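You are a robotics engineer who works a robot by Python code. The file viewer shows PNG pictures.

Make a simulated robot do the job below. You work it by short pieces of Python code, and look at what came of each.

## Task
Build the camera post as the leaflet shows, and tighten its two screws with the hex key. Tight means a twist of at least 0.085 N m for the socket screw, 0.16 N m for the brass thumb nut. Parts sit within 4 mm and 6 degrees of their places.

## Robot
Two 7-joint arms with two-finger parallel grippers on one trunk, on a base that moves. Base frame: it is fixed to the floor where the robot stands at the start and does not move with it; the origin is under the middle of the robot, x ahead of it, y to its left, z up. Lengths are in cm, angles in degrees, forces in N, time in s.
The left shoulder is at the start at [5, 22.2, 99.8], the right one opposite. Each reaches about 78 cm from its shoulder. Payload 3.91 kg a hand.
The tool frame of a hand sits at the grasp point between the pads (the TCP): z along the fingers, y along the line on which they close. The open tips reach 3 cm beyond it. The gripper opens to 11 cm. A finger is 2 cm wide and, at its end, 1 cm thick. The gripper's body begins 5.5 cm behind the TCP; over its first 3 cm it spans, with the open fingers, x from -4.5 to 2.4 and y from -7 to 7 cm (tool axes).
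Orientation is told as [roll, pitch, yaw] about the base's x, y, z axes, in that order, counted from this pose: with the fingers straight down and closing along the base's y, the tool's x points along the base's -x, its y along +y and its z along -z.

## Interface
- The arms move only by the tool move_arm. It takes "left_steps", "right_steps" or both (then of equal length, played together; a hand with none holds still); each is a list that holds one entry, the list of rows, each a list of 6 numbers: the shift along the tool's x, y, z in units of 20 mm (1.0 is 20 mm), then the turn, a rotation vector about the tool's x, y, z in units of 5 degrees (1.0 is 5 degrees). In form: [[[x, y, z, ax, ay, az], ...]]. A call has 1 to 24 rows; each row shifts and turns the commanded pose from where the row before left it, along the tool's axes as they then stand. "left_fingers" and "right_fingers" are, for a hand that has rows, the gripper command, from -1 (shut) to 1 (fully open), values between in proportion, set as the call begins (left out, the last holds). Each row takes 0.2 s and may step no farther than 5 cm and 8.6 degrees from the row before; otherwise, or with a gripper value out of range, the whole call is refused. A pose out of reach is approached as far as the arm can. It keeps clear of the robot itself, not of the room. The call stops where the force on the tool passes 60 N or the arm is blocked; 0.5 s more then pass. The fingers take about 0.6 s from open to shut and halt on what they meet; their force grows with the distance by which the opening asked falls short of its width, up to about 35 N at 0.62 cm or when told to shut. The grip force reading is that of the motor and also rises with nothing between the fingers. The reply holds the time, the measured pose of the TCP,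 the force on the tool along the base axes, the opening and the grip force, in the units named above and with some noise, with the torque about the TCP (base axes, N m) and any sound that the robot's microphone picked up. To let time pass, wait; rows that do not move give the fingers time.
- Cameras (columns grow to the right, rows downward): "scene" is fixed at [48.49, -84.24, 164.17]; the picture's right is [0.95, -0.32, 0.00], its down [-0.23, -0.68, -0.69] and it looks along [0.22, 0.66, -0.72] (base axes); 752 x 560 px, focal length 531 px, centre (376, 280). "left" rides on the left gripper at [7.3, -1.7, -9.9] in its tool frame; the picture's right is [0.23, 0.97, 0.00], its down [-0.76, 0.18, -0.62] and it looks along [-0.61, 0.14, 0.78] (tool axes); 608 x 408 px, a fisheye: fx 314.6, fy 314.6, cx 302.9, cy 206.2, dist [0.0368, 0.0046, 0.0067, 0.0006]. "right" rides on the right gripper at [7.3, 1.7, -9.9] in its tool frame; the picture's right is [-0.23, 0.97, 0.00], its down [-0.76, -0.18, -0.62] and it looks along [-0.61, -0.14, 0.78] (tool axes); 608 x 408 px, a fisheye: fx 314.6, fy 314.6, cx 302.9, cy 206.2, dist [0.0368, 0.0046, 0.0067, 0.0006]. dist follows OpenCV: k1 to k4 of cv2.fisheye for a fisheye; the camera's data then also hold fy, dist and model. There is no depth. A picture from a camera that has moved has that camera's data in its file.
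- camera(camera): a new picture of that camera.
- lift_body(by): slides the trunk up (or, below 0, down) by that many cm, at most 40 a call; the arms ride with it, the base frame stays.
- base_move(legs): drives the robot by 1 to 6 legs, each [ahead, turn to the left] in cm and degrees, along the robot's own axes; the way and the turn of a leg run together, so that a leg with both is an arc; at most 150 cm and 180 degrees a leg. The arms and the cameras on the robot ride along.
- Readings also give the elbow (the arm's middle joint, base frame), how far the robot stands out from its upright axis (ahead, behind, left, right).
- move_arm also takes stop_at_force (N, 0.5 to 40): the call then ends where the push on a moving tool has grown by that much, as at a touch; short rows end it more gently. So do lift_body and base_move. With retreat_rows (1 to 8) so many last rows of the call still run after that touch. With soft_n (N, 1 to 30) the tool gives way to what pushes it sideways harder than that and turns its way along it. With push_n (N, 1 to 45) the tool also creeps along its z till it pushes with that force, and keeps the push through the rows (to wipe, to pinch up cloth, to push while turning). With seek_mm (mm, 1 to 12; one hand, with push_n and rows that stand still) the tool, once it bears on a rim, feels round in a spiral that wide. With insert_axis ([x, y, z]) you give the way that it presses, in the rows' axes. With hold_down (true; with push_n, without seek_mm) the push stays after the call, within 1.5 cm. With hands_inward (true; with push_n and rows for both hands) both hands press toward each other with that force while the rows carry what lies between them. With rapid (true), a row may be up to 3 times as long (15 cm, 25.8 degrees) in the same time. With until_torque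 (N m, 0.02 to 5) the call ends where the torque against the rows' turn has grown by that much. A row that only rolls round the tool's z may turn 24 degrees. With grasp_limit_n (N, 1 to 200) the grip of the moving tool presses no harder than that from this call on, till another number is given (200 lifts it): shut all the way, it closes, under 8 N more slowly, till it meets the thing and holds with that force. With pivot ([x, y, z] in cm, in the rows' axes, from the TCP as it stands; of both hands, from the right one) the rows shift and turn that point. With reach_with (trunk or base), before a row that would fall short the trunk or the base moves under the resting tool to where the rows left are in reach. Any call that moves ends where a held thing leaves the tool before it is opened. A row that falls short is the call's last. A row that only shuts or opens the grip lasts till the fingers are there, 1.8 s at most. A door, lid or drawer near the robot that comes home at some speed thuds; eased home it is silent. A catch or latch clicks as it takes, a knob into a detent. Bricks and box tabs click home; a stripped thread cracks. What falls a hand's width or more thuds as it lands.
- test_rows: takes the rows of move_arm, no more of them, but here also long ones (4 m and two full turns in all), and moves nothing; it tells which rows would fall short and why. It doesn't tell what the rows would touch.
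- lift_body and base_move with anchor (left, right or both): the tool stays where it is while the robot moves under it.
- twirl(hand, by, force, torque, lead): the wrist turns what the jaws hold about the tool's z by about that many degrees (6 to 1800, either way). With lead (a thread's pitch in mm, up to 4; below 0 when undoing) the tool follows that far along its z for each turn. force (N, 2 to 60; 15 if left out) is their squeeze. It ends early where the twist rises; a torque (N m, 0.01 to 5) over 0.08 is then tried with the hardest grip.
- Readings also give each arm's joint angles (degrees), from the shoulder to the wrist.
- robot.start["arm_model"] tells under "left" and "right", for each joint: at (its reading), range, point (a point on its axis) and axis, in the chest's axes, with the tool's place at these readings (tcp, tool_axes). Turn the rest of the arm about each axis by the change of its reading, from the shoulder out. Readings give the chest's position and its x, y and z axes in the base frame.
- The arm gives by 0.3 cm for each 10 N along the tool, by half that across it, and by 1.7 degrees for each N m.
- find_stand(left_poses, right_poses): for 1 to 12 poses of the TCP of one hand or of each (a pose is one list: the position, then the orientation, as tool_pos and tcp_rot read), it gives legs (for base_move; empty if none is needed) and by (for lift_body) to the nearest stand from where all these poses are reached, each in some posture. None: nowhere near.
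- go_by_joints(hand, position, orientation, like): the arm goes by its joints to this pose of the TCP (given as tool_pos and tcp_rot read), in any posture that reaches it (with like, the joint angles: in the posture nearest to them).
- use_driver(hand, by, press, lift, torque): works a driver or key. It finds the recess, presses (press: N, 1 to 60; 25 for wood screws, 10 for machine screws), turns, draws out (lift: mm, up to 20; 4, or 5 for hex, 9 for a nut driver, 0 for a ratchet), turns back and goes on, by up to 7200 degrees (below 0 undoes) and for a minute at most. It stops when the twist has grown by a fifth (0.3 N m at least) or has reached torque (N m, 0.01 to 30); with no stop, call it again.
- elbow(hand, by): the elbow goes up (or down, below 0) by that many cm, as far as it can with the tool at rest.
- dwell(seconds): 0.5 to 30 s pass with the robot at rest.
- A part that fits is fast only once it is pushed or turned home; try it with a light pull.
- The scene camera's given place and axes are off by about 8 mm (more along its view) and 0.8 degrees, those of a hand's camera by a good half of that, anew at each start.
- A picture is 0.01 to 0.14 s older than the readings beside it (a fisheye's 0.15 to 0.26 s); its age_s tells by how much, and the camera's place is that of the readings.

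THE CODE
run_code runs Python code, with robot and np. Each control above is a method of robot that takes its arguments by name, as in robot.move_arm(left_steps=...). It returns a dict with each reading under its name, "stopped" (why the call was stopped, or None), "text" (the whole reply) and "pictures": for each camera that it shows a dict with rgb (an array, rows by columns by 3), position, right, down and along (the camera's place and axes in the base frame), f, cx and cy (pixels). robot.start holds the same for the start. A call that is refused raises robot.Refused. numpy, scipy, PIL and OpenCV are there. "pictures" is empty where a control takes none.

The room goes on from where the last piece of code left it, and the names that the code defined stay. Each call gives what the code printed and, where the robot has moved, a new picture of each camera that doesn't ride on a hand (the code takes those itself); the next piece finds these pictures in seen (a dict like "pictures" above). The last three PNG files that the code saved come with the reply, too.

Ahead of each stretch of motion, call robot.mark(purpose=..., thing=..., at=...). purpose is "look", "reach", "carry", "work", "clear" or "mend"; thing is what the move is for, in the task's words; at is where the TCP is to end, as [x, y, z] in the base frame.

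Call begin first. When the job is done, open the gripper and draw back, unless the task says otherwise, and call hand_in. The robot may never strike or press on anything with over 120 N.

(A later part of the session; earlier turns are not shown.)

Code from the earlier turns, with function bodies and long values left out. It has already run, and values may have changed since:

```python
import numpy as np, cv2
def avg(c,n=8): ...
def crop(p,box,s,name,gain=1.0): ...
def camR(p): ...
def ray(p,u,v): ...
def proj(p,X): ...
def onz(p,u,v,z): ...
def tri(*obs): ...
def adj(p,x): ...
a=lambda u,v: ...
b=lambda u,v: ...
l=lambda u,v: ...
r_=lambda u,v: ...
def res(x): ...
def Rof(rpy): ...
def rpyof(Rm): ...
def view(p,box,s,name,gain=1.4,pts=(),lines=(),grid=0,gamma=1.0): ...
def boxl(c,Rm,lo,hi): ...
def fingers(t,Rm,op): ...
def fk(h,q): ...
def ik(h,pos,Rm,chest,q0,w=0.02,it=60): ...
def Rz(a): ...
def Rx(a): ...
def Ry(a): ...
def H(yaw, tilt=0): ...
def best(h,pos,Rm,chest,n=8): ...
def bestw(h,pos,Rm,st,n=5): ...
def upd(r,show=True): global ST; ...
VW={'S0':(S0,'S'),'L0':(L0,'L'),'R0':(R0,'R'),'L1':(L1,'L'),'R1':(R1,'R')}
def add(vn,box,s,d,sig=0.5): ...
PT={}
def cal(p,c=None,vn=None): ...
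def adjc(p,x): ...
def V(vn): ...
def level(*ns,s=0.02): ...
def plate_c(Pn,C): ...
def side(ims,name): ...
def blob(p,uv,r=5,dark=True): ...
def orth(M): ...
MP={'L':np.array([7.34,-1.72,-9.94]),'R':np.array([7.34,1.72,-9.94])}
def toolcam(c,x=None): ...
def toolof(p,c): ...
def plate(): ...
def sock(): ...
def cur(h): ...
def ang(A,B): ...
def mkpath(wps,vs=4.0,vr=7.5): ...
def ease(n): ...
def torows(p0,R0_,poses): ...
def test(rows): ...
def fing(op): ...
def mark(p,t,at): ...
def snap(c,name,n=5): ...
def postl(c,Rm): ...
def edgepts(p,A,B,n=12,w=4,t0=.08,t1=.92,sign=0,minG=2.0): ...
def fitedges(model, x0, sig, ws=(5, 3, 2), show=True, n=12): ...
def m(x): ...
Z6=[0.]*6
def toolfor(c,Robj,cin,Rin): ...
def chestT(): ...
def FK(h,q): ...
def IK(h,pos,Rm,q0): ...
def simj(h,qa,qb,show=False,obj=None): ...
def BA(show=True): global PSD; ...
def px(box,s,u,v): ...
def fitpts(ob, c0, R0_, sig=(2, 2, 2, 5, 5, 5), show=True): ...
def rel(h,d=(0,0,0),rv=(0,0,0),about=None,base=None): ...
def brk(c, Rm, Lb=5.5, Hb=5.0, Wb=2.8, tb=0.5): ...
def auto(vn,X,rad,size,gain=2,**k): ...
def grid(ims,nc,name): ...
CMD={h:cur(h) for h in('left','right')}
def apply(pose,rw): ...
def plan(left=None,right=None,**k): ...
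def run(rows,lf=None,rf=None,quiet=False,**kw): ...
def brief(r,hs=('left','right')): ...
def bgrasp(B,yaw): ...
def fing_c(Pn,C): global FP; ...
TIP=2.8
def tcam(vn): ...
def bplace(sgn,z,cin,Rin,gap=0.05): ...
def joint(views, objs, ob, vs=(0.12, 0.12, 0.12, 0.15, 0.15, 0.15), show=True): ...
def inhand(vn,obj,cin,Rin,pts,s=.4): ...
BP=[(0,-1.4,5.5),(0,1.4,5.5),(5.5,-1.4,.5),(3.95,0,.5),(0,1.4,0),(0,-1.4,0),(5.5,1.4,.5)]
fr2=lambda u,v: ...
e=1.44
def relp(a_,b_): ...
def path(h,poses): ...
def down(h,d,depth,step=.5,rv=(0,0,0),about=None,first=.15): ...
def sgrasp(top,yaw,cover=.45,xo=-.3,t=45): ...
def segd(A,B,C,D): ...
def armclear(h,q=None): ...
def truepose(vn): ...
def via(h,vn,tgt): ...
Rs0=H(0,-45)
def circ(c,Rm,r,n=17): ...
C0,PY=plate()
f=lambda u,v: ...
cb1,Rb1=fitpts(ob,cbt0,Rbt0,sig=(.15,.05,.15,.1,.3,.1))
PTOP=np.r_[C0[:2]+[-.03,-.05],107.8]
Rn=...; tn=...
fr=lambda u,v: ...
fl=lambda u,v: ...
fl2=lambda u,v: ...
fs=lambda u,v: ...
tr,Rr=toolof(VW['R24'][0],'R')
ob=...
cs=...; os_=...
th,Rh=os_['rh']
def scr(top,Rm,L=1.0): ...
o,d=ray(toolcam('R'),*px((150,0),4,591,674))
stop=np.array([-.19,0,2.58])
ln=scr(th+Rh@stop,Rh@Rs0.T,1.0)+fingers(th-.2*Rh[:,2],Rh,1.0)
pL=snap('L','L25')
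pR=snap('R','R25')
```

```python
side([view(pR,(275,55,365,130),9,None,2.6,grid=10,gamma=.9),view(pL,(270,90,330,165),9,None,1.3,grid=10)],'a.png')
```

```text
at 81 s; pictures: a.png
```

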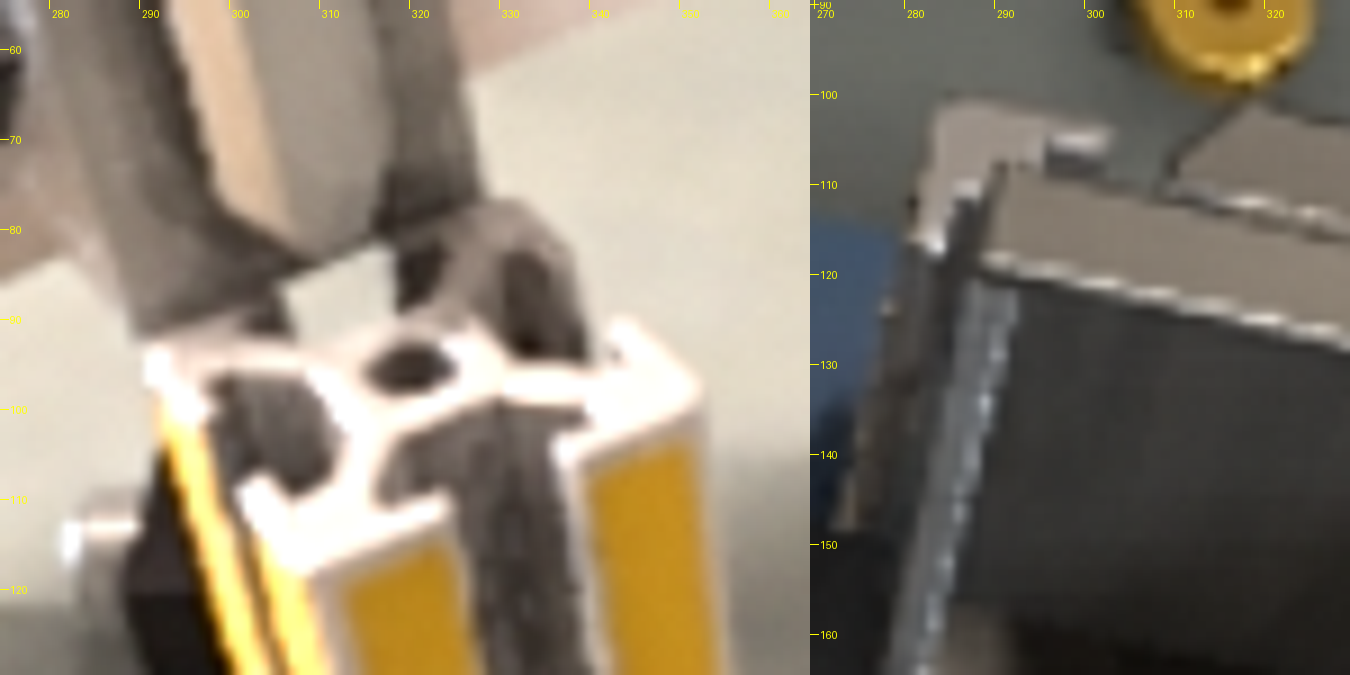

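```python
fr=lambda u,v:px((275,55),9,u,v);fl=lambda u,v:px((270,90),9,u-810,v)
tn,Rn=toolof(VW['L25'][0],'L')
ob=[('R25','post',(0,0,0),fr(410,366),.3),('R25','post',(-e,e,0),fr(148,355),.7),('R25','post',(e,e,0),fr(512,197),.7),('R25','post',(-e,-e,0),fr(305,562),.7),('R25','post',(e,-e,0),fr(702,392),.7),
('R25','b',(0,1.4,0),fr(135,336),.5),('R25','b',(0,-1.4,0),fr(488,200),.5),
('L25','post',(e,-e,0),fl(945,103),.5),('L25','post',(.41,-1.47,0),fl(1112,130),.5),('L25','post',(1.47,-.41,0),fl(925,252),.9)]+inhand('L25','b',cb1,Rb1,BP)
cs,o2=joint(['L25','R25'],{'post':(os_['post'][0],Rz(PY),[.1,.1,.1,.2,.2,.5]),'b':(tn+Rn@cb1,Rn@Rb1,[.2,.2,.2,.3,.3,.3])},ob)
print(relp(o2['post'],o2['b']))
```

```text
L25 [ 0.14 -0.03  0.1   0.01  0.06  0.02]
R25 [ 0.06 -0.1  -0.01  0.08  0.03 -0.01]
post [ 0.06  0.03  0.04 -0.04 -0.01  0.2 ]
b [-0.17 -0.07 -0.09  0.03  0.09 -0.07]
res [('R25', 'b', [-0.2, -1.6]), ('L25', 'post', [-1.7, -0.4])] rms 0.63
sd rel [0.02 0.02 0.03]
(array([-0.09,  1.43,  0.09]), array([-0.01,  0.21, 90.18]))
at 81 s; pictures: none, as the robot has not moved
```

```python
t0,R0_=CMD['left'];d=Rz(PY)@[.09,.14,0]
ps=[(t0+[0,0,.1]+d*.5,R0_),(t0+d+[0,0,.08],R0_)]+[(t0+d+[0,0,-.3*k],R0_) for k in range(1,11)]
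r=run(path('left',ps),stop_at_force=6)
pL=snap('L','L26');pR=snap('R','R26')
side([view(pR,(240,10,390,180),5,None,2.0),view(pL,(230,60,410,240),4.7,None,1.3)],'a.png')
```

```text
t 84.1 stopped: None
  left [73.31, 10.42, 108.49] [0.0, 45.3, 87.0] F [0.8, -0.8, 0.6] T [0.0, 0.03, -0.02] op 2.67 gf 35.4 
    q [99.2, 76.2, -83.7, 104.5, -44.2, 81.7, -60.6] elb [49.05, 36.03, 114.74]
  err left [0.02 0.09 0.15] [0. 0. 0.]
at 84 s; pictures: scene, a.png
```

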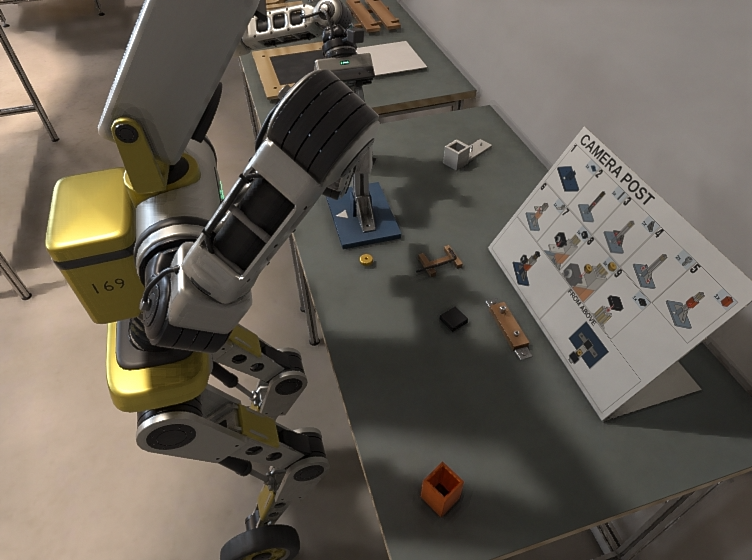

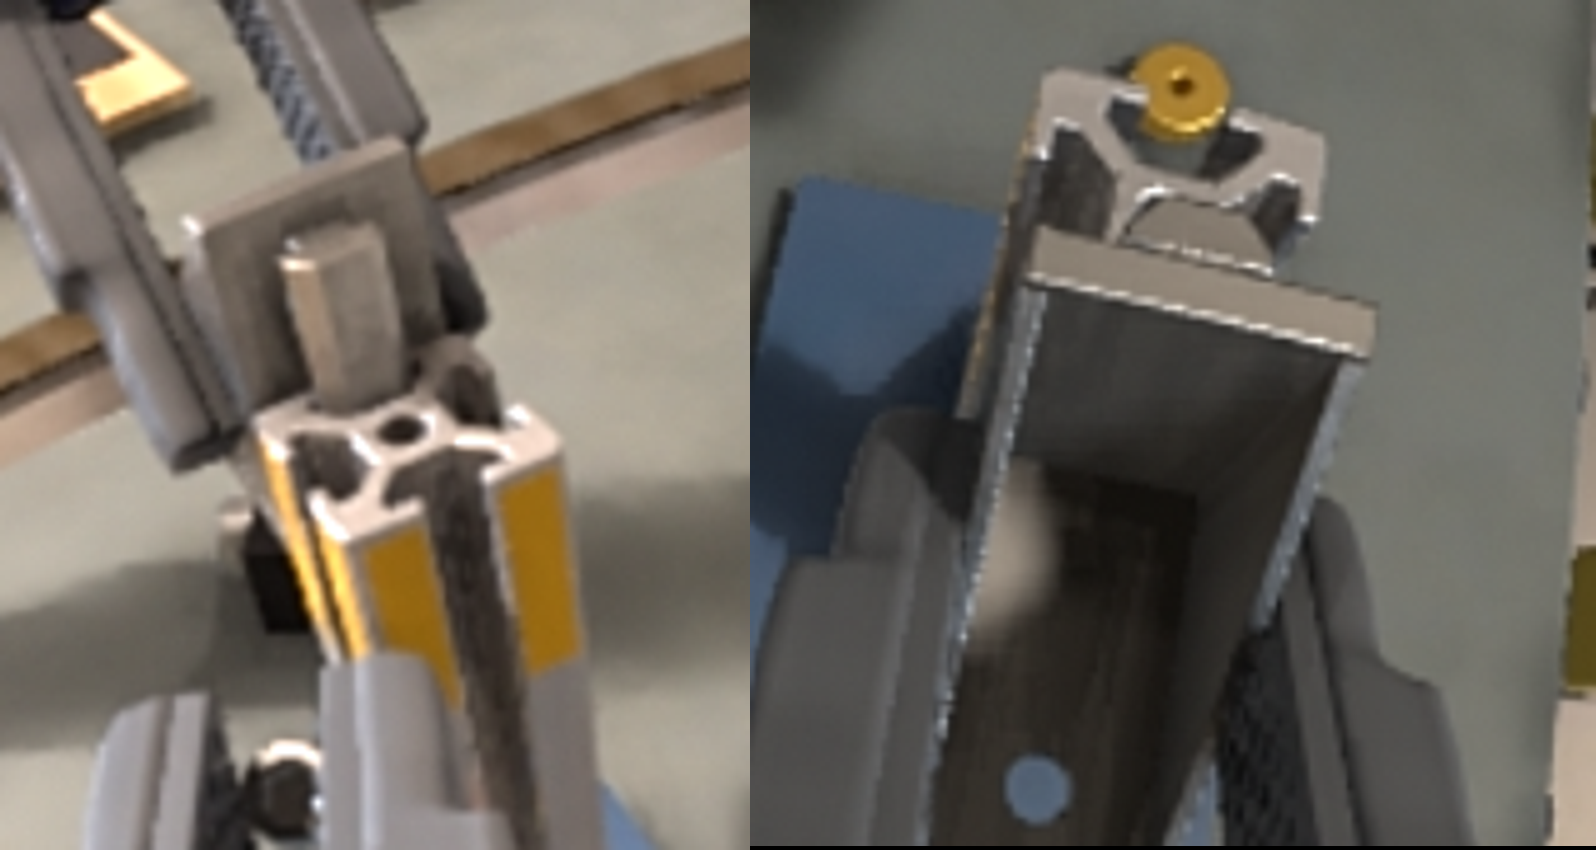

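```python
rows=down('left',(0,0,0),17.4,.8,first=.4)
r=test(rows)
r=run(rows,soft_n=3,stop_at_force=10)
pR=snap('R','R27');pL=snap('L','L27')
side([view(pR,(240,40,420,270),4,None,2.0),view(pL,(180,40,420,290),3.7,None,2.0)],'a.png')
```

```text
{'left': 23} every row is in reach
t 91.5 stopped: None
  left [73.41, 10.43, 91.12] [0.1, 45.4, 87.0] F [0.0, -1.6, 0.9] T [-0.04, 0.02, -0.01] op 2.67 gf 34.9 
    q [77.5, 76.5, -91.7, 104.7, -50.5, 62.1, -79.9] elb [48.63, 36.15, 110.81]
  err left [0. 0. 0.] [0. 0. 0.]
at 92 s; pictures: scene, a.png
```

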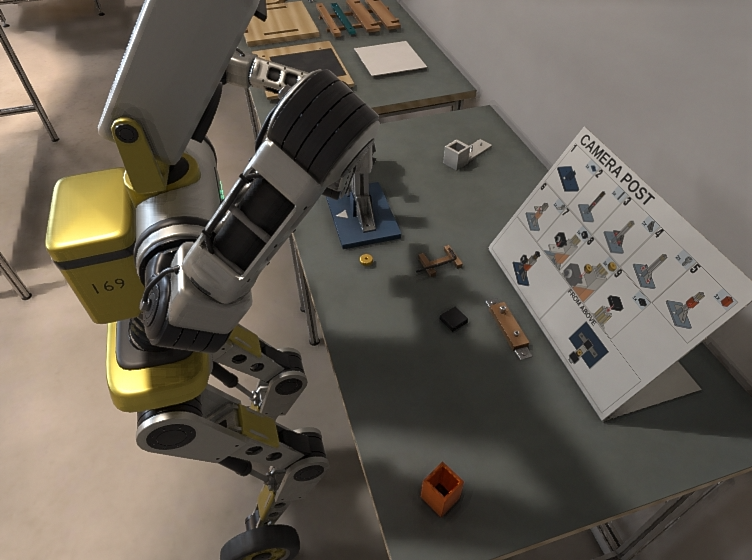

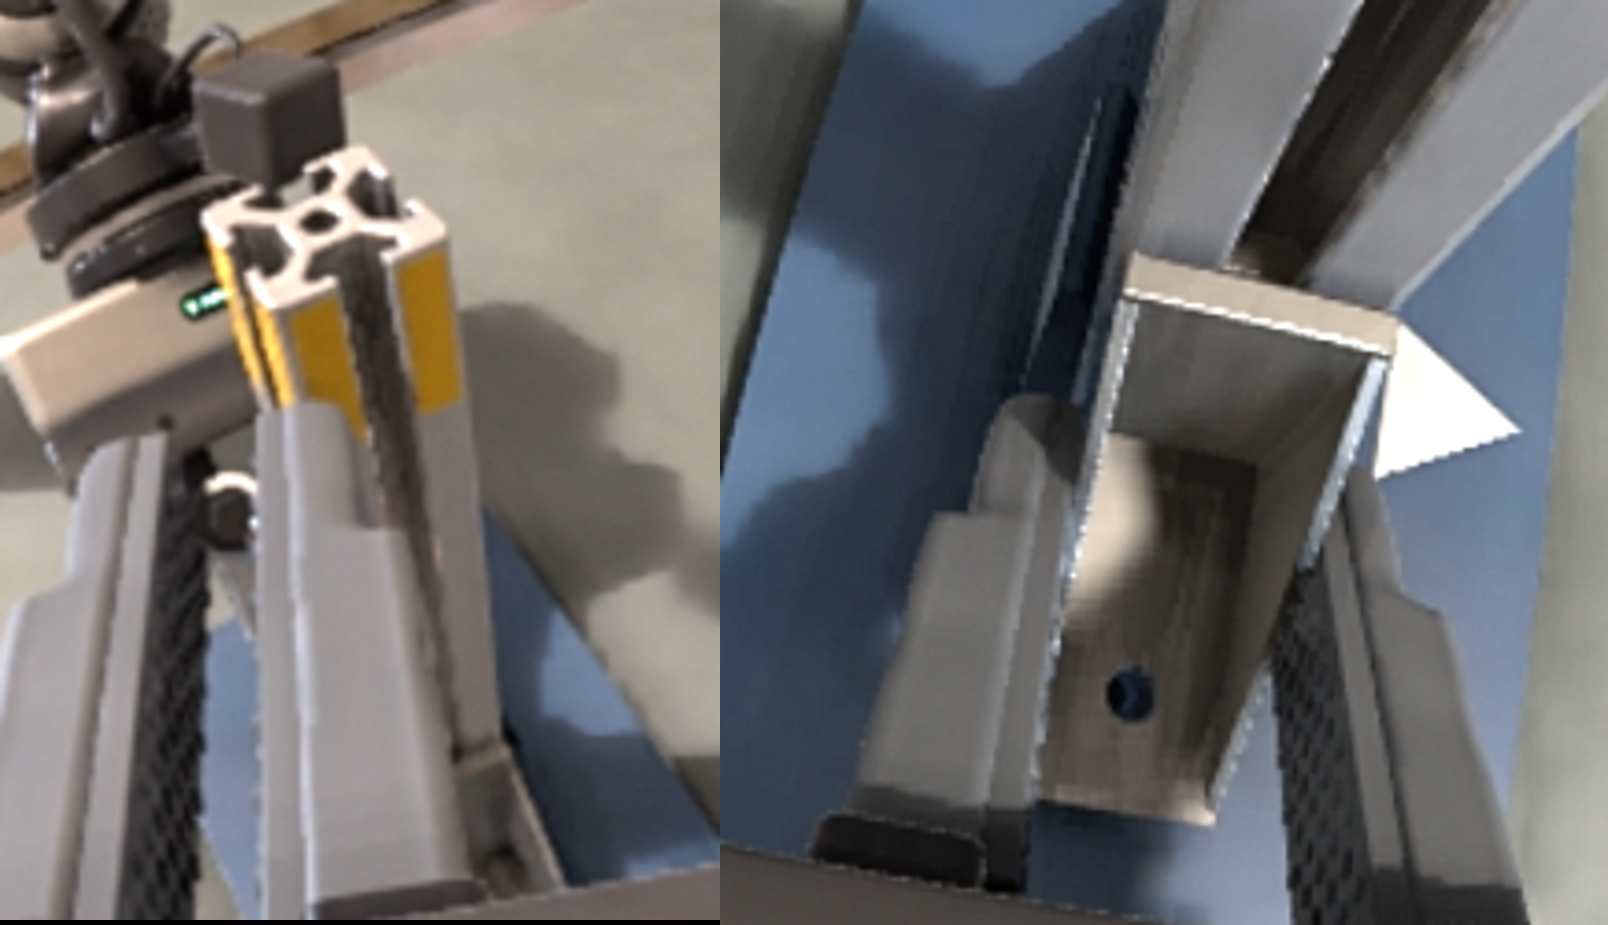

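```python
r=run(down('left',(0,-.08,0),1.7,.25,(0,0,-.3),first=.2),stop_at_force=8)
pL=snap('L','L28')
view(pL,(250,190,330,270),10,'a.png',2.6,grid=10)
```

```text
t 93.4 stopped: stopped in row 7 (left hand): the force on the tool changed by as much as was asked; the commanded pose now lies on the row's line, as far along as the tool got
  left [73.29, 10.22, 90.27] [0.0, 45.4, 86.5] F [0.5, -2.5, 0.0] T [-0.05, 0.01, 0.0] op 2.67 gf 35.1 
    q [76.3, 75.7, -91.7, 103.6, -50.5, 61.8, -81.4] elb [49.23, 35.87, 110.53]
  err left [0. 0. 0.] [0. 0. 0.]
at 93 s; pictures: scene, a.png
```

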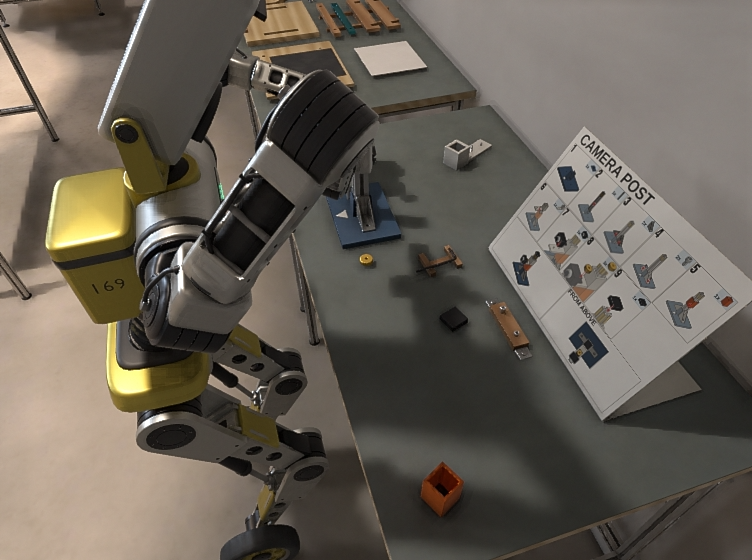

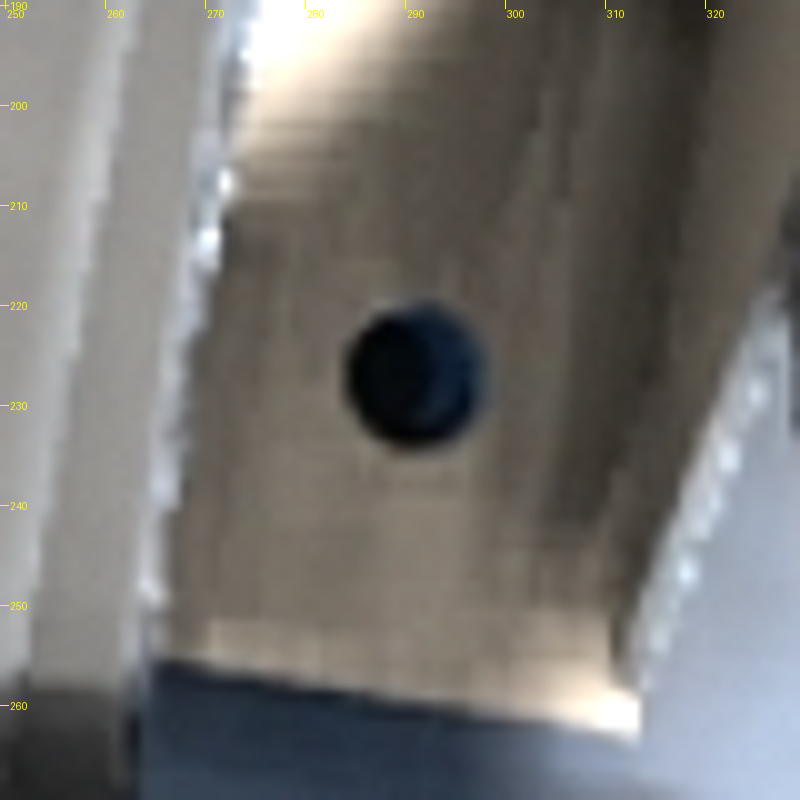

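```python
def headin(vn,uv,cover):
    o,d=ray(toolcam(VW[vn][1]),*uv); up=Rs0.T[:,2]
    k=(TIP-.707*cover-o[2])/d[2]; return o+d*k
st2=headin('R23',px((250,110),7,1045-700,412),.36);print(st2)
st2[1]=0
HR=C0+Rz(PY)@[0,-5.5,0];HL=C0+Rz(PY)@[0,5.5,0]
RS=H(PY-90,-45); tS=HR+[0,0,3.7]-RS@st2
Ro=H(140,-60);camo=HR+[0,0,2.5]+Rz(140)@[16.2,0,15.5];Lo=camo-Ro@MP['L'];print(tS,Lo)
tl,Rl=CMD['left']
mark('clear','bracket',Lo)
run({'left':[Z6]},lf=4.2,quiet=True)
rows=plan(left=[(tl-4.5*Rl[:,2]+[0,0,1],Rl),([67,12.5,95],H(115,-52)),(Lo,Ro)],right=[([70.5,-3.6,101],H(-100,-55)),(tS+[0,-.3,2.5],RS),(tS,RS)],vs=2.6,vr=6)
r=test(rows)
if 'every row' in r['text']:
    mark('carry','screw',tS-[0,0,1.3])
    run(rows)
    pL=snap('L','L29');pR=snap('R','R29')
    tn,Rn=toolof(VW['R29'][0],'R')
    BR=(C0+Rz(PY)@[0,-1.55,0],Rz(PY-90));BL=(C0+Rz(PY)@[0,1.55,0],Rz(PY+90))
    ln=brk(*BR,Hb=5.5)+scr(tn+Rn@st2,Rn@Rs0.T)
    view(pL,(190,0,420,200),5.5,'a.png',2,lines=ln,grid=10,pts=list(PT.values()));view(pR,(190,0,420,260),4.5,'b.png',2,lines=ln,grid=10,pts=list(PT.values()))
```

```text
[-0.14  0.03  2.55]
[72.59 -1.88 92.12] [62.96  5.74 93.2 ]
{'left': 13, 'right': 13} left hand would fall short: row 11, 12, 13 (row 11: joint 4 at its end (1 is at the shoulder); short by 1.5 cm and 4.0 degrees; the last pose is in reach with the trunk moved by 10.0 cm; with reach_with the robot looks for a place from which the rows are in reach)
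at 94 s; pictures: scene
```

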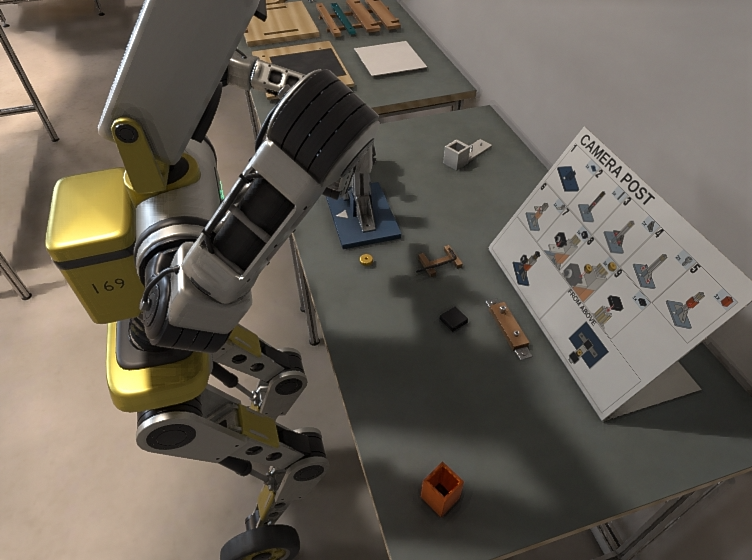

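```python
Ro=H(112,-58);camo=HR+[0,0,2.5]+Rz(146)@[14.8,0,15.0];Lo=camo-Ro@MP['L'];print(Lo,Lo+3*Ro[:,2])
pp=dict(toolcam('L'));pp['position']=Lo+Ro@pp['position'];pp['right'],pp['down'],pp['along']=(Ro@camR(toolcam('L'))).T;print(proj(pp,HR+[0,0,2.5]))
rows=plan(left=[(tl-4.5*Rl[:,2]+[0,0,1],Rl),([66.5,11.5,95],H(100,-52)),(Lo,Ro)],right=[([70.5,-3.6,101],H(-100,-55)),(tS+[0,-.3,2.5],RS),(tS,RS)],vs=2.6,vr=6)
r=test(rows)
if 'every row' in r['text']:
    mark('carry','screw',tS-[0,0,1.3])
    run(rows)
    pL=snap('L','L29');pR=snap('R','R29')
    tn,Rn=toolof(VW['R29'][0],'R')
    BR=(C0+Rz(PY)@[0,-1.55,0],Rz(PY-90));BL=(C0+Rz(PY)@[0,1.55,0],Rz(PY+90))
    ln=brk(*BR,Hb=5.5)+scr(tn+Rn@st2,Rn@Rs0.T)
    view(pL,(60,0,320,200),5,'a.png',2,lines=ln,grid=10,pts=list(PT.values()));view(pR,(190,0,420,260),4.5,'b.png',2,lines=ln,grid=10,pts=list(PT.values()))
```

```text
[60.53  3.24 92.53] [61.48  0.89 90.95]
[152.13  81.27]
{'left': 11, 'right': 11} left hand would fall short: row 11 (row 11: joint 4 at its end (1 is at the shoulder); short by 1.3 cm and 1.0 degrees; the last pose is in reach with the trunk moved by 5.0 cm; with reach_with the robot looks for a place from which the rows are in reach)
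at 94 s; pictures: scene
```

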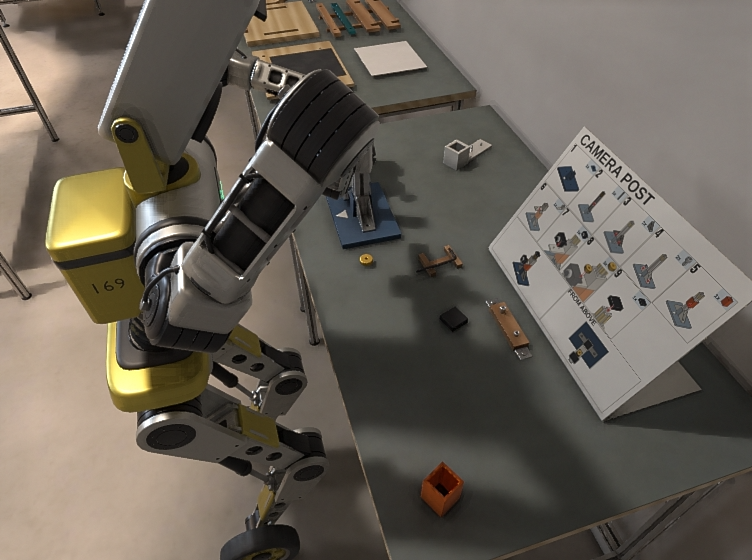

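```python
def lookpose(h,target,az,dist,up,yaw,t):
    c='L' if h=='left' else 'R';Ro=H(yaw,t);Lo=np.array(target)+Rz(az)@[dist,0,up]-Ro@MP[c]
    pp=dict(toolcam(c));pp['position']=Lo+Ro@pp['position'];pp['right'],pp['down'],pp['along']=(Ro@camR(toolcam(c))).T
    print('tcp',Lo,'tips',Lo+3*Ro[:,2],'wrist',Lo-19*Ro[:,2],'pixel',proj(pp,target));return Lo,Ro
Lo,Ro=lookpose('left',HR+[0,0,2.5],143,14,14.5,100,-60)
rows=plan(left=[(tl-4.5*Rl[:,2]+[0,0,1],Rl),([66,11.5,95],H(95,-52)),(Lo,Ro)],right=[([70.5,-3.6,101],H(-100,-55)),(tS+[0,-.3,2.5],RS),(tS,RS)],vs=2.6,vr=6)
r=test(rows)
if 'every row' in r['text']:
    mark('carry','screw',tS-[0,0,1.3])
    run(rows)
    pL=snap('L','L29');pR=snap('R','R29')
    tn,Rn=toolof(VW['R29'][0],'R')
    BR=(C0+Rz(PY)@[0,-1.55,0],Rz(PY-90));BL=(C0+Rz(PY)@[0,1.55,0],Rz(PY+90))
    ln=brk(*BR,Hb=5.5)+scr(tn+Rn@st2,Rn@Rs0.T)
    view(pL,(20,0,280,200),5,'a.png',2,lines=ln,grid=10,pts=list(PT.values()));view(pR,(190,0,420,260),4.5,'b.png',2,lines=ln,grid=10,pts=list(PT.values()))
```

```text
tcp [60.68  3.09 92.2 ] tips [61.13  0.53 90.7 ] wrist [ 57.82  19.29 101.7 ] pixel [118.01 109.67]
{'left': 11, 'right': 11} every row is in reach
t 96.8 stopped: None
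  left [60.76, 3.36, 92.13] [0.4, 60.0, 100.7] F [0.0, 0.0, -0.8] T [0.03, -0.03, -0.02] op 4.18 gf 0.2 
    q [67.0, 96.7, -98.4, 138.5, -44.7, 30.3, -82.6] elb [38.48, 37.61, 113.07]
  right [72.69, -1.97, 92.24] [0.2, 45.2, -93.5] F [-0.9, 0.3, -0.2] T [-0.02, 0.01, 0.03] op 0.85 gf 19.3 
    q [112.9, 4.0, -129.4, 102.4, -43.9, 6.1, -29.5] elb [66.85, -37.49, 123.66]
  err left [ 0.08  0.27 -0.07] [-0.04  0.2   0.35]
  err right [ 0.1  -0.09  0.12] [ 0.19 -0.15 -0.13]
at 97 s; pictures: scene, a.png, b.png
```

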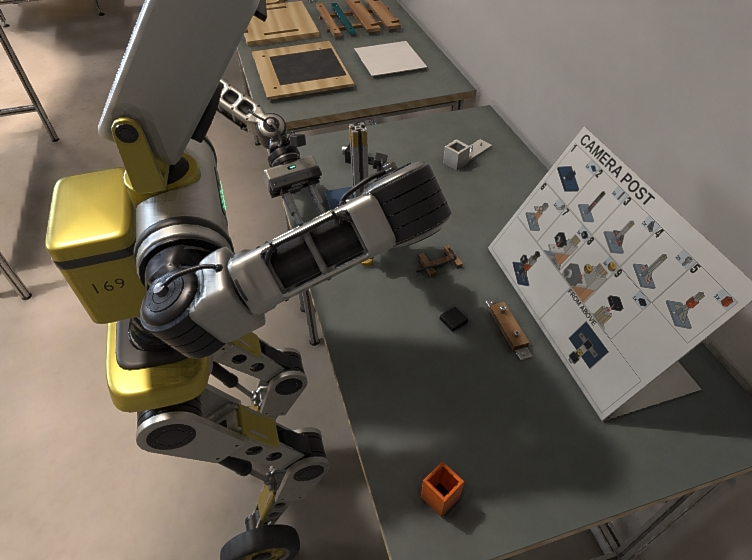

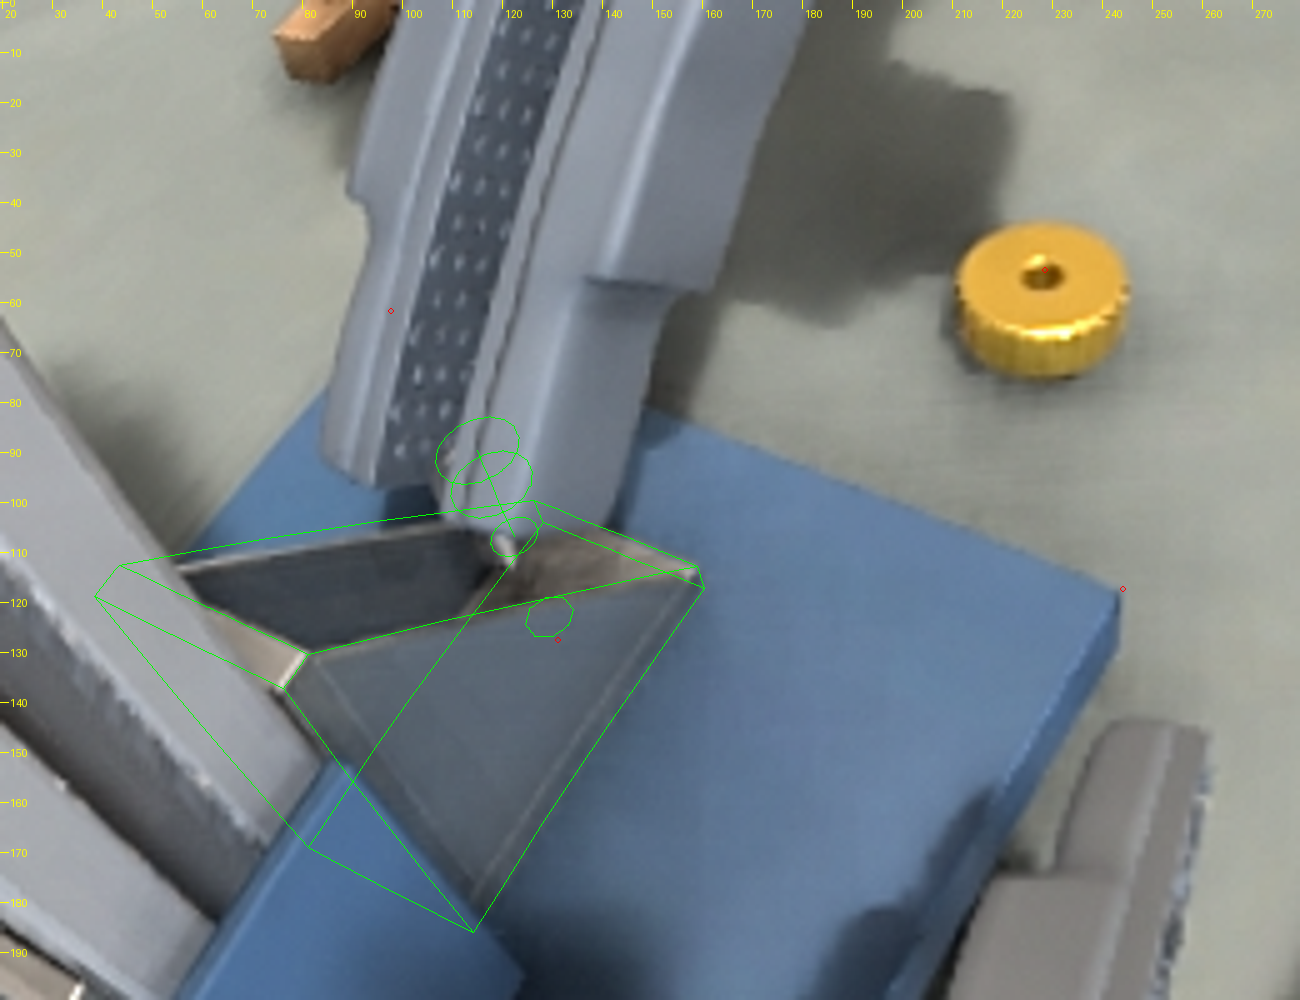

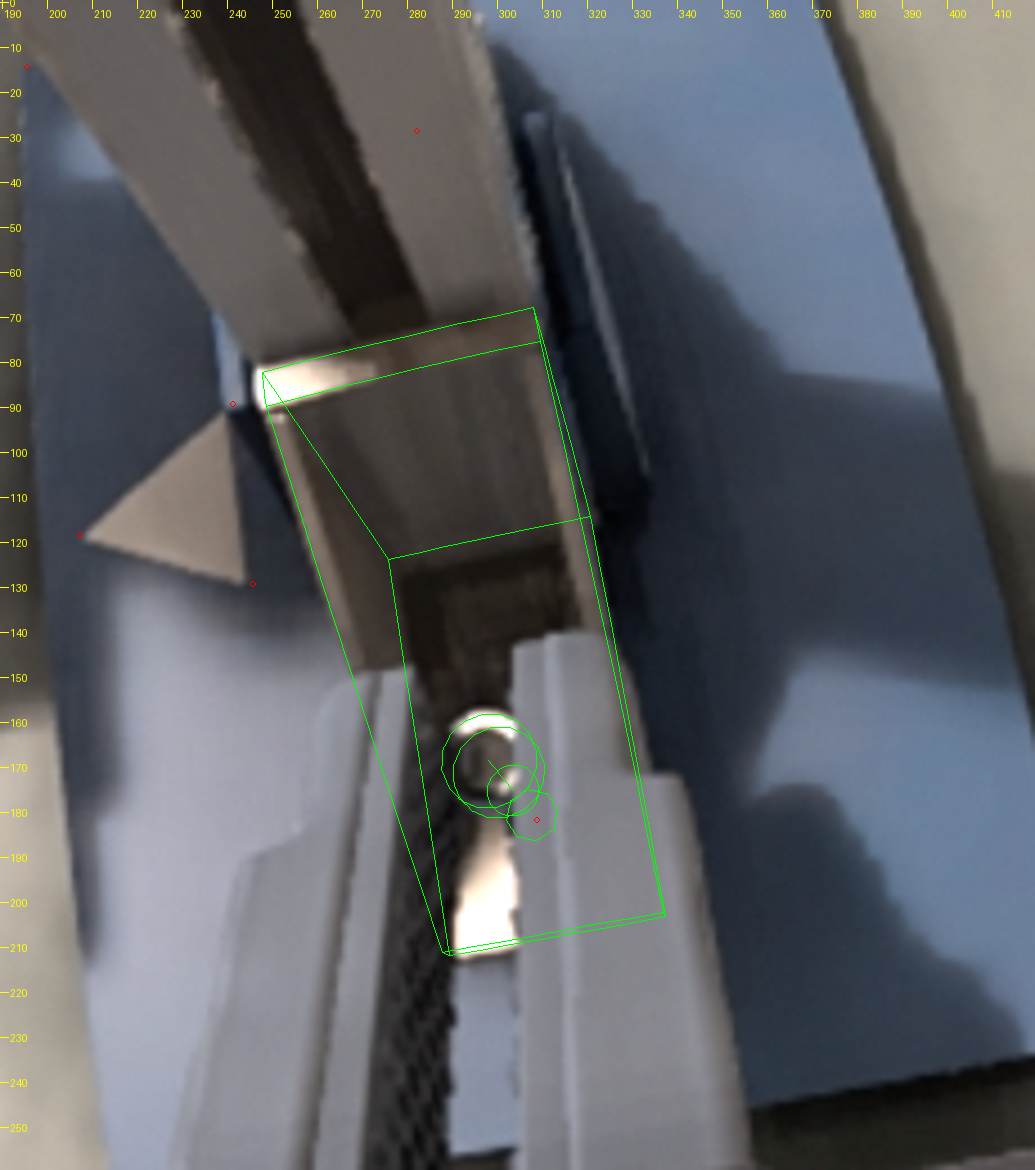

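```python
pL=snap('L','L29',12);pR=snap('R','R29',12)
view(pL,(65,75,175,195),11,'a.png',3.2,grid=10,gamma=.9)
side([view(pR,(235,60,325,130),8,None,2.6,grid=10),view(pR,(270,140,320,220),11,None,2.6,grid=10,gamma=.8)],'b.png')
```

```text
at 97 s; pictures: a.png, b.png
```

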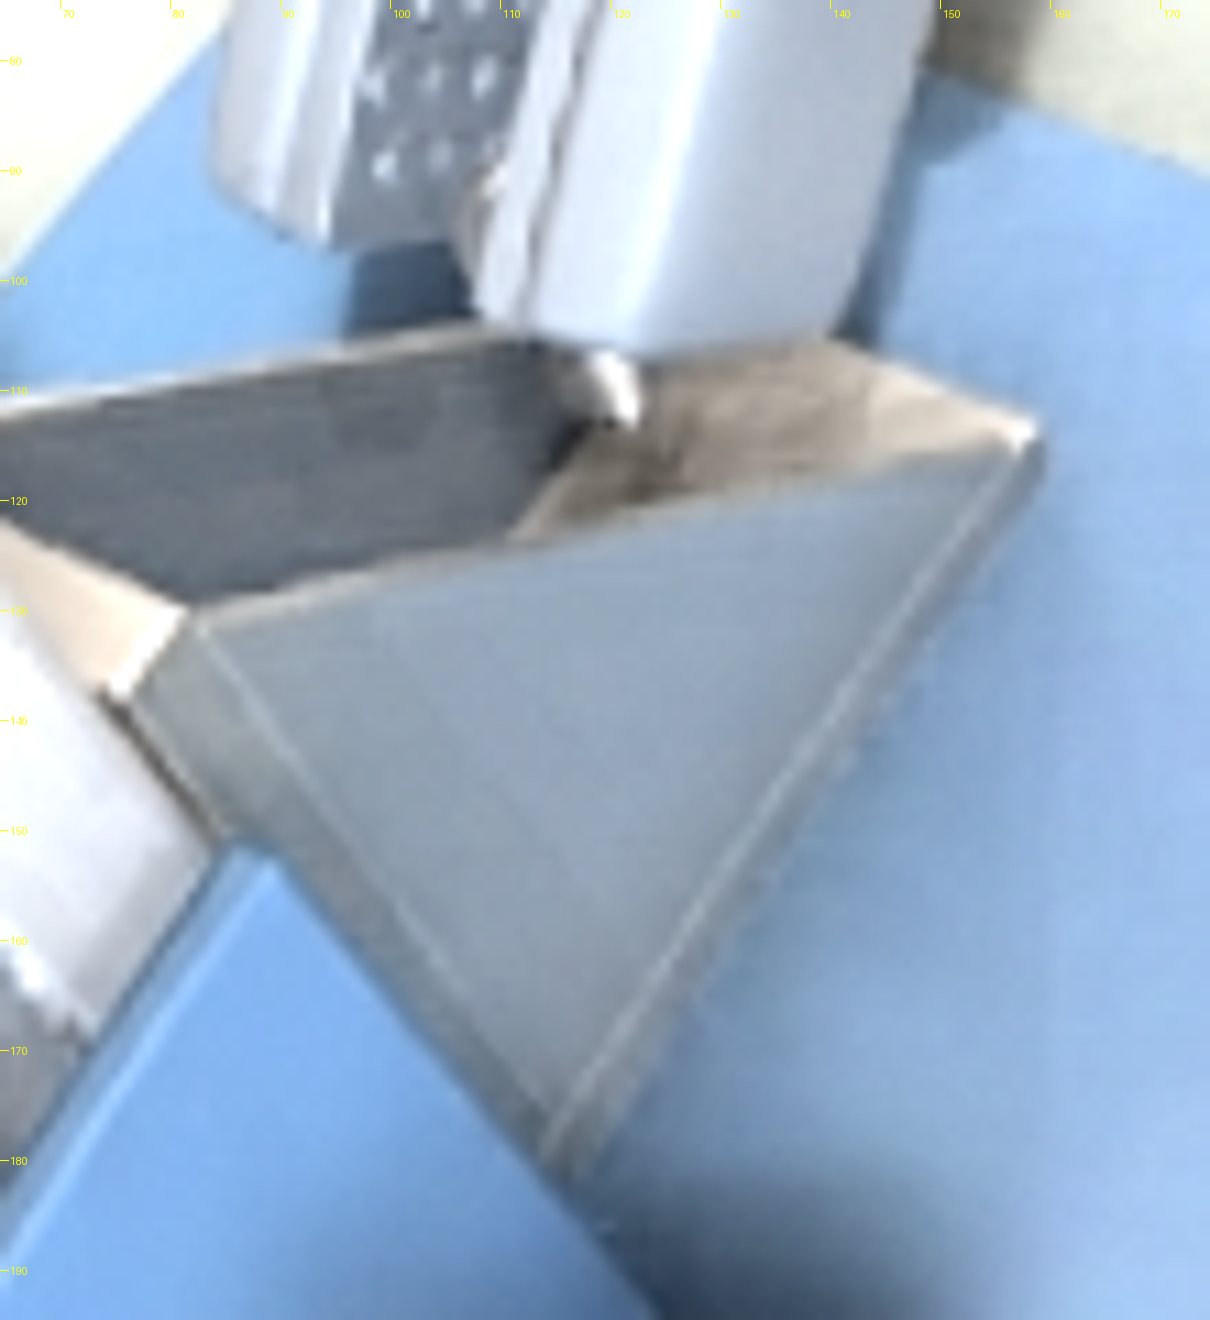

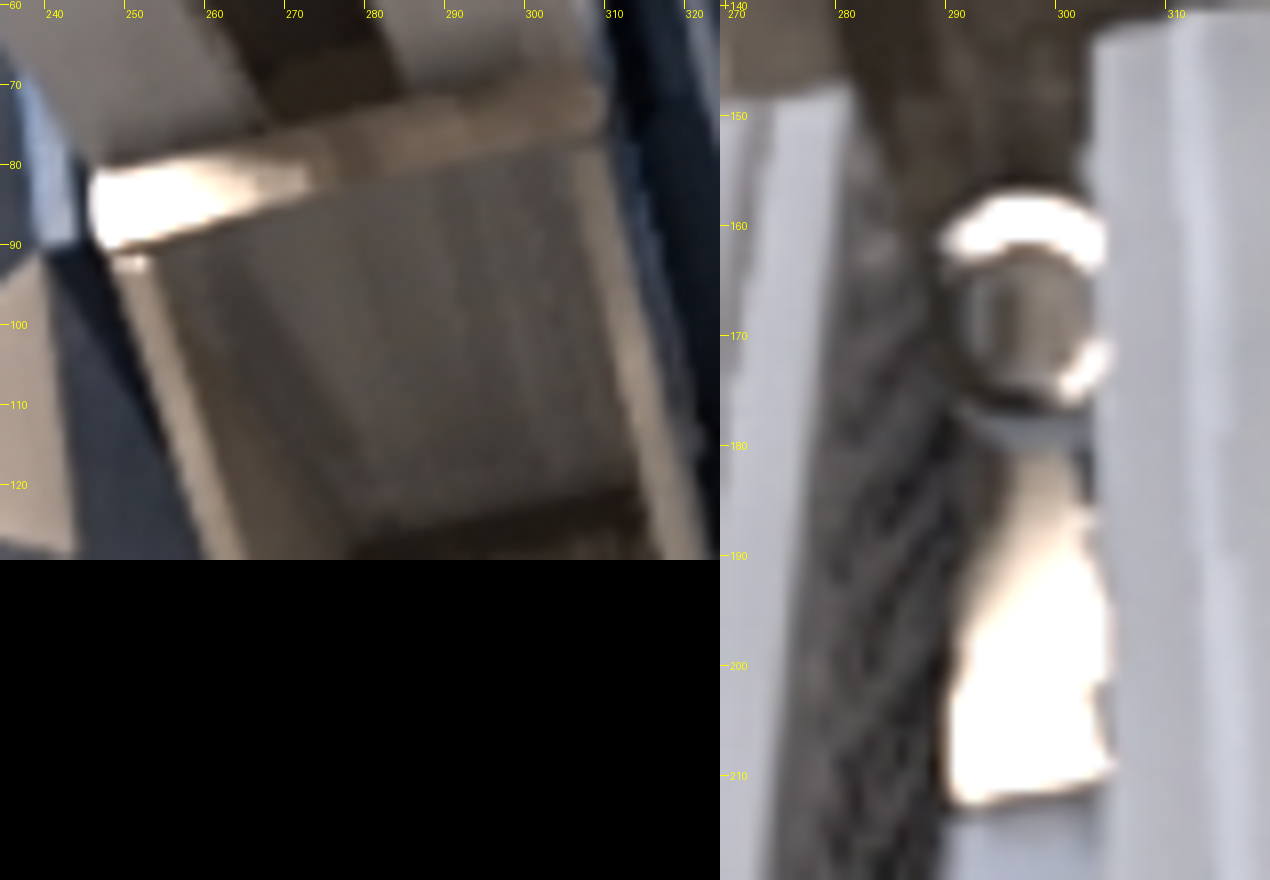

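```python
fl=lambda u,v:px((65,75),11,u,v);fr=lambda u,v:px((235,60),8,u,v);fr2=lambda u,v:px((270,140),11,u-720,v);fl2=lambda u,v:px((20,0),5,u,v);fr3=lambda u,v:px((190,0),4.5,u,v)
RH=[(1,1,3),(-1,-1,3),(0,3,0),(0,-3,0),(3,0,-3),(0,0,10)]
pl=lambda n:Rz(-PY)@(PT[n]-C0)
ob=[('L29','b',(0,-1.4,5.5),fl(122,703),.5),('L29','b',(.5,-1.4,5.5),fl(190,612),.5),('L29','b',(5.5,-1.4,.5),fl(1038,428),.5),('L29','b',(5.5,-1.4,0),fl(1048,460),.7),
('L29','rh',(1,.48,TIP),fl(328,245),.6),('L29','rh',(1,-.48,TIP),fl(478,312),.6),
('L29',None,PT['nut'],fl2(1042,276),.6),('L29',None,PT['cFR'],fl2(1117,591),.6),
('R29','b',(0,-1.4,5.5),fr(90,170),.5),('R29','b',(0,1.4,5.5),fr(598,62),.6),('R29','b',(5.5,-1.2,.5),fr2(965,805),.8),('R29','b',(.5,-1.15,.5),fr(352,543),.8),
('R29',None,PT['tip'],fr3(81,539),.8),('R29',None,PT['triR'],fr3(247,586),.8)]+inhand('R29','rh',np.zeros(3),np.eye(3),RH,.1)
cs,o3=joint(['L29','R29'],{'b':(*BR,[.1,.1,.05,.2,.2,1]),'rh':(tn,Rn,[1]*6)},ob)
th,Rh=o3['rh'];cb_,Rb_=o3['b']
inb=lambda X:Rb_.T@(np.array(X)-cb_)
def onplane(p,uv,t,Rm):
    o,d=ray(p,*uv);k=-((o-t)@Rm[:,1])/(d@Rm[:,1]);return o+k*d
tipw=onplane(cs['L29'],fl(607,395),th,Rh);print('tip',inb(tipw),Rh.T@(tipw-th))
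o,d=ray(cs['R29'],*fr2(1030,312));print('head ray',[inb(o+d*k) for k in(14.7,14.9,15.1)])
print('head nominal',inb(th+Rh@st2),'tipface',inb(th+Rh@[0,0,TIP]))
ln=brk(cb_,Rb_,Hb=5.5)+scr(th+Rh@st2,Rh@Rs0.T)
side([view(cs['L29'],(90,75,140,130),14,None,3.2,lines=ln),view(cs['L29'],(90,75,140,130),14,None,3.2)],'a.png')
view(cs['R29'],(235,60,345,220),6,'b.png',2.6,lines=ln)
```

```text
L29 [ 0.06 -0.03 -0.07 -0.02  0.02  0.02]
R29 [-0.02 -0.06  0.21  0.04  0.    0.02]
b [-0.01  0.01  0.04 -0.15  0.01 -0.09]
rh [-0.03  0.1  -0.19  0.04 -0.01 -0.02]
res [('L29', 'b', [0.4, 2.0]), ('R29', 'b', [2.1, 1.2]), ('R29', 'b', [-1.7, -0.9]), ('R29', 'b', [-1.1, -1.1])] rms 0.78
sd rel [0.03 0.02 0.03]
tip [ 3.78 -0.01  2.17] [-0.98 -0.    3.61]
head ray [array([ 3.88, -0.05,  3.42]), array([ 3.83, -0.07,  3.23]), array([ 3.78, -0.1 ,  3.04])]
head nominal [ 3.94 -0.01  3.52] tipface [ 3.66 -0.01  3.44]
at 97 s; pictures: a.png, b.png
```

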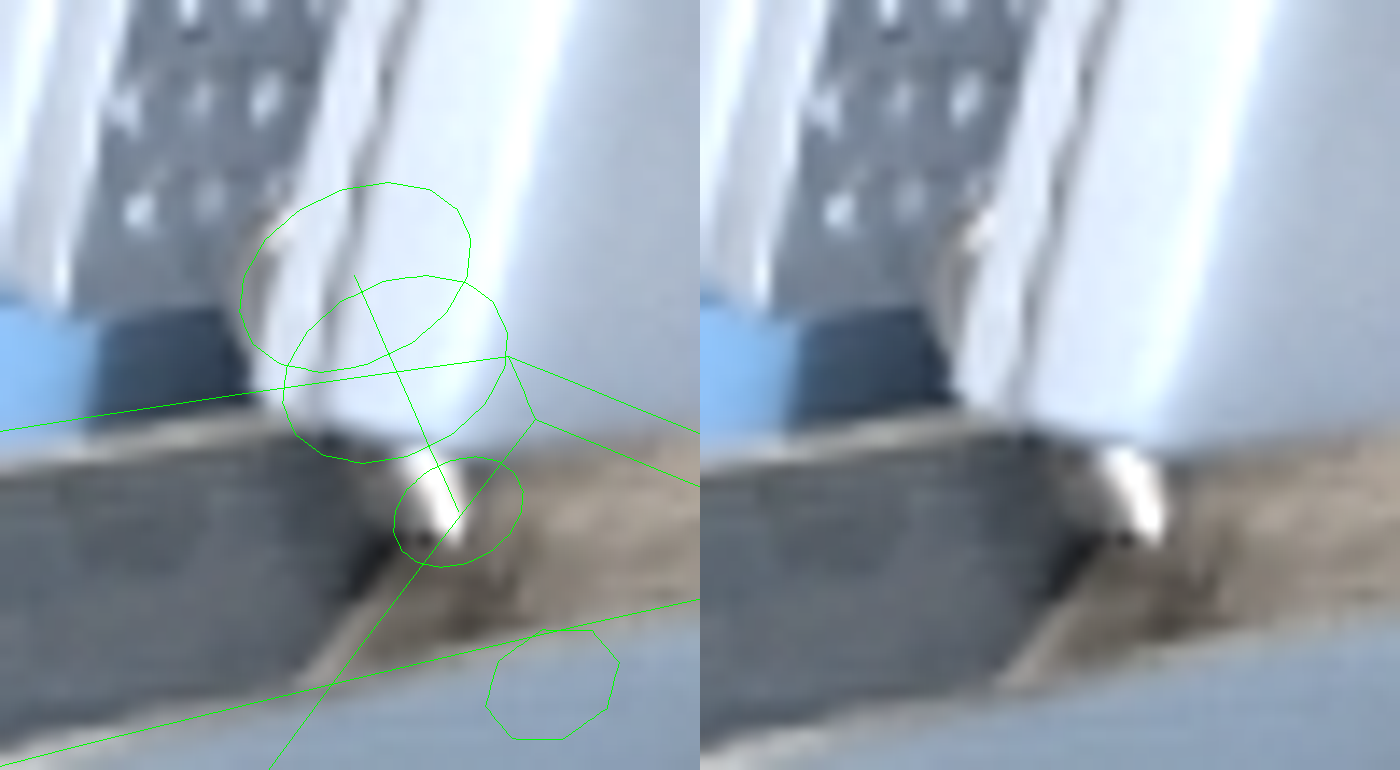

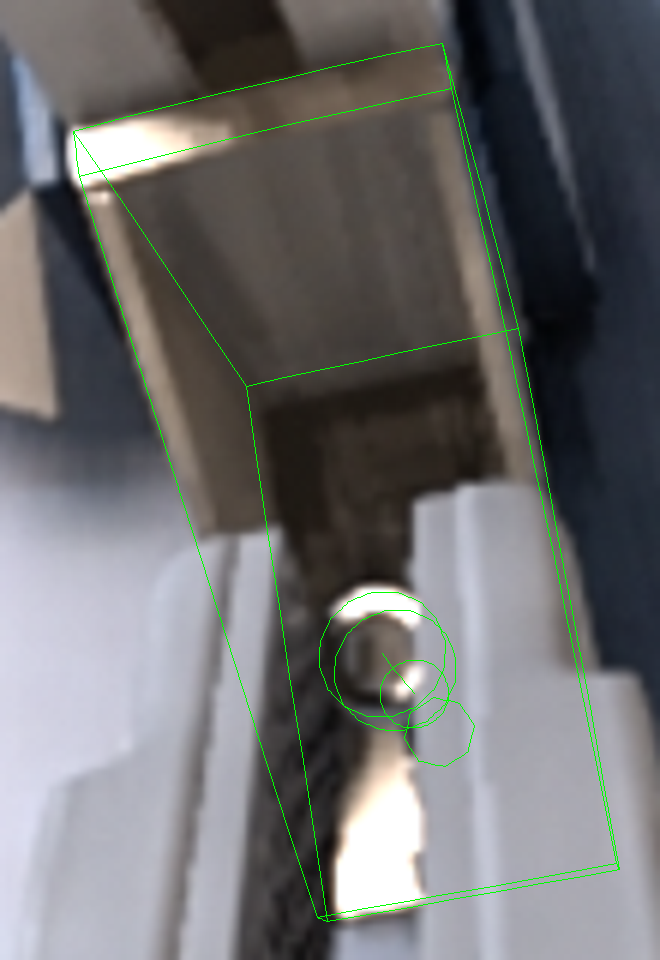

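```python
r=run(down('right',Rb_@[.09,.01,0],.55,.2),stop_at_force=4)
pL2=snap('L','L30',12);pR2=snap('R','R30',12)
df=dict(pL2);df['f32']=np.clip(128+(pL2['f32']-pL['f32'])*4,0,255)
side([view(pL2,(100,90,145,135),16,None,3.2,grid=10),view(df,(100,90,145,135),16,None,1,grid=10)],'a.png')
side([view(pR2,(235,60,325,130),8,None,2.6,grid=10),view(pR2,(270,140,320,225),11,None,2.0,grid=10,gamma=.8)],'b.png')
```

```text
t 97.9 stopped: None
  right [72.57, -1.99, 91.58] [0.4, 45.2, -93.6] F [0.0, 0.0, 0.9] T [-0.05, 0.01, -0.01] op 0.85 gf 18.4 
    q [112.2, 3.8, -129.8, 102.0, -44.2, 5.7, -29.8] elb [66.83, -37.45, 122.81]
  err right [-0.02 -0.02  0.01] [ 0.18 -0.29 -0.38]
at 98 s; pictures: scene, a.png, b.png
```

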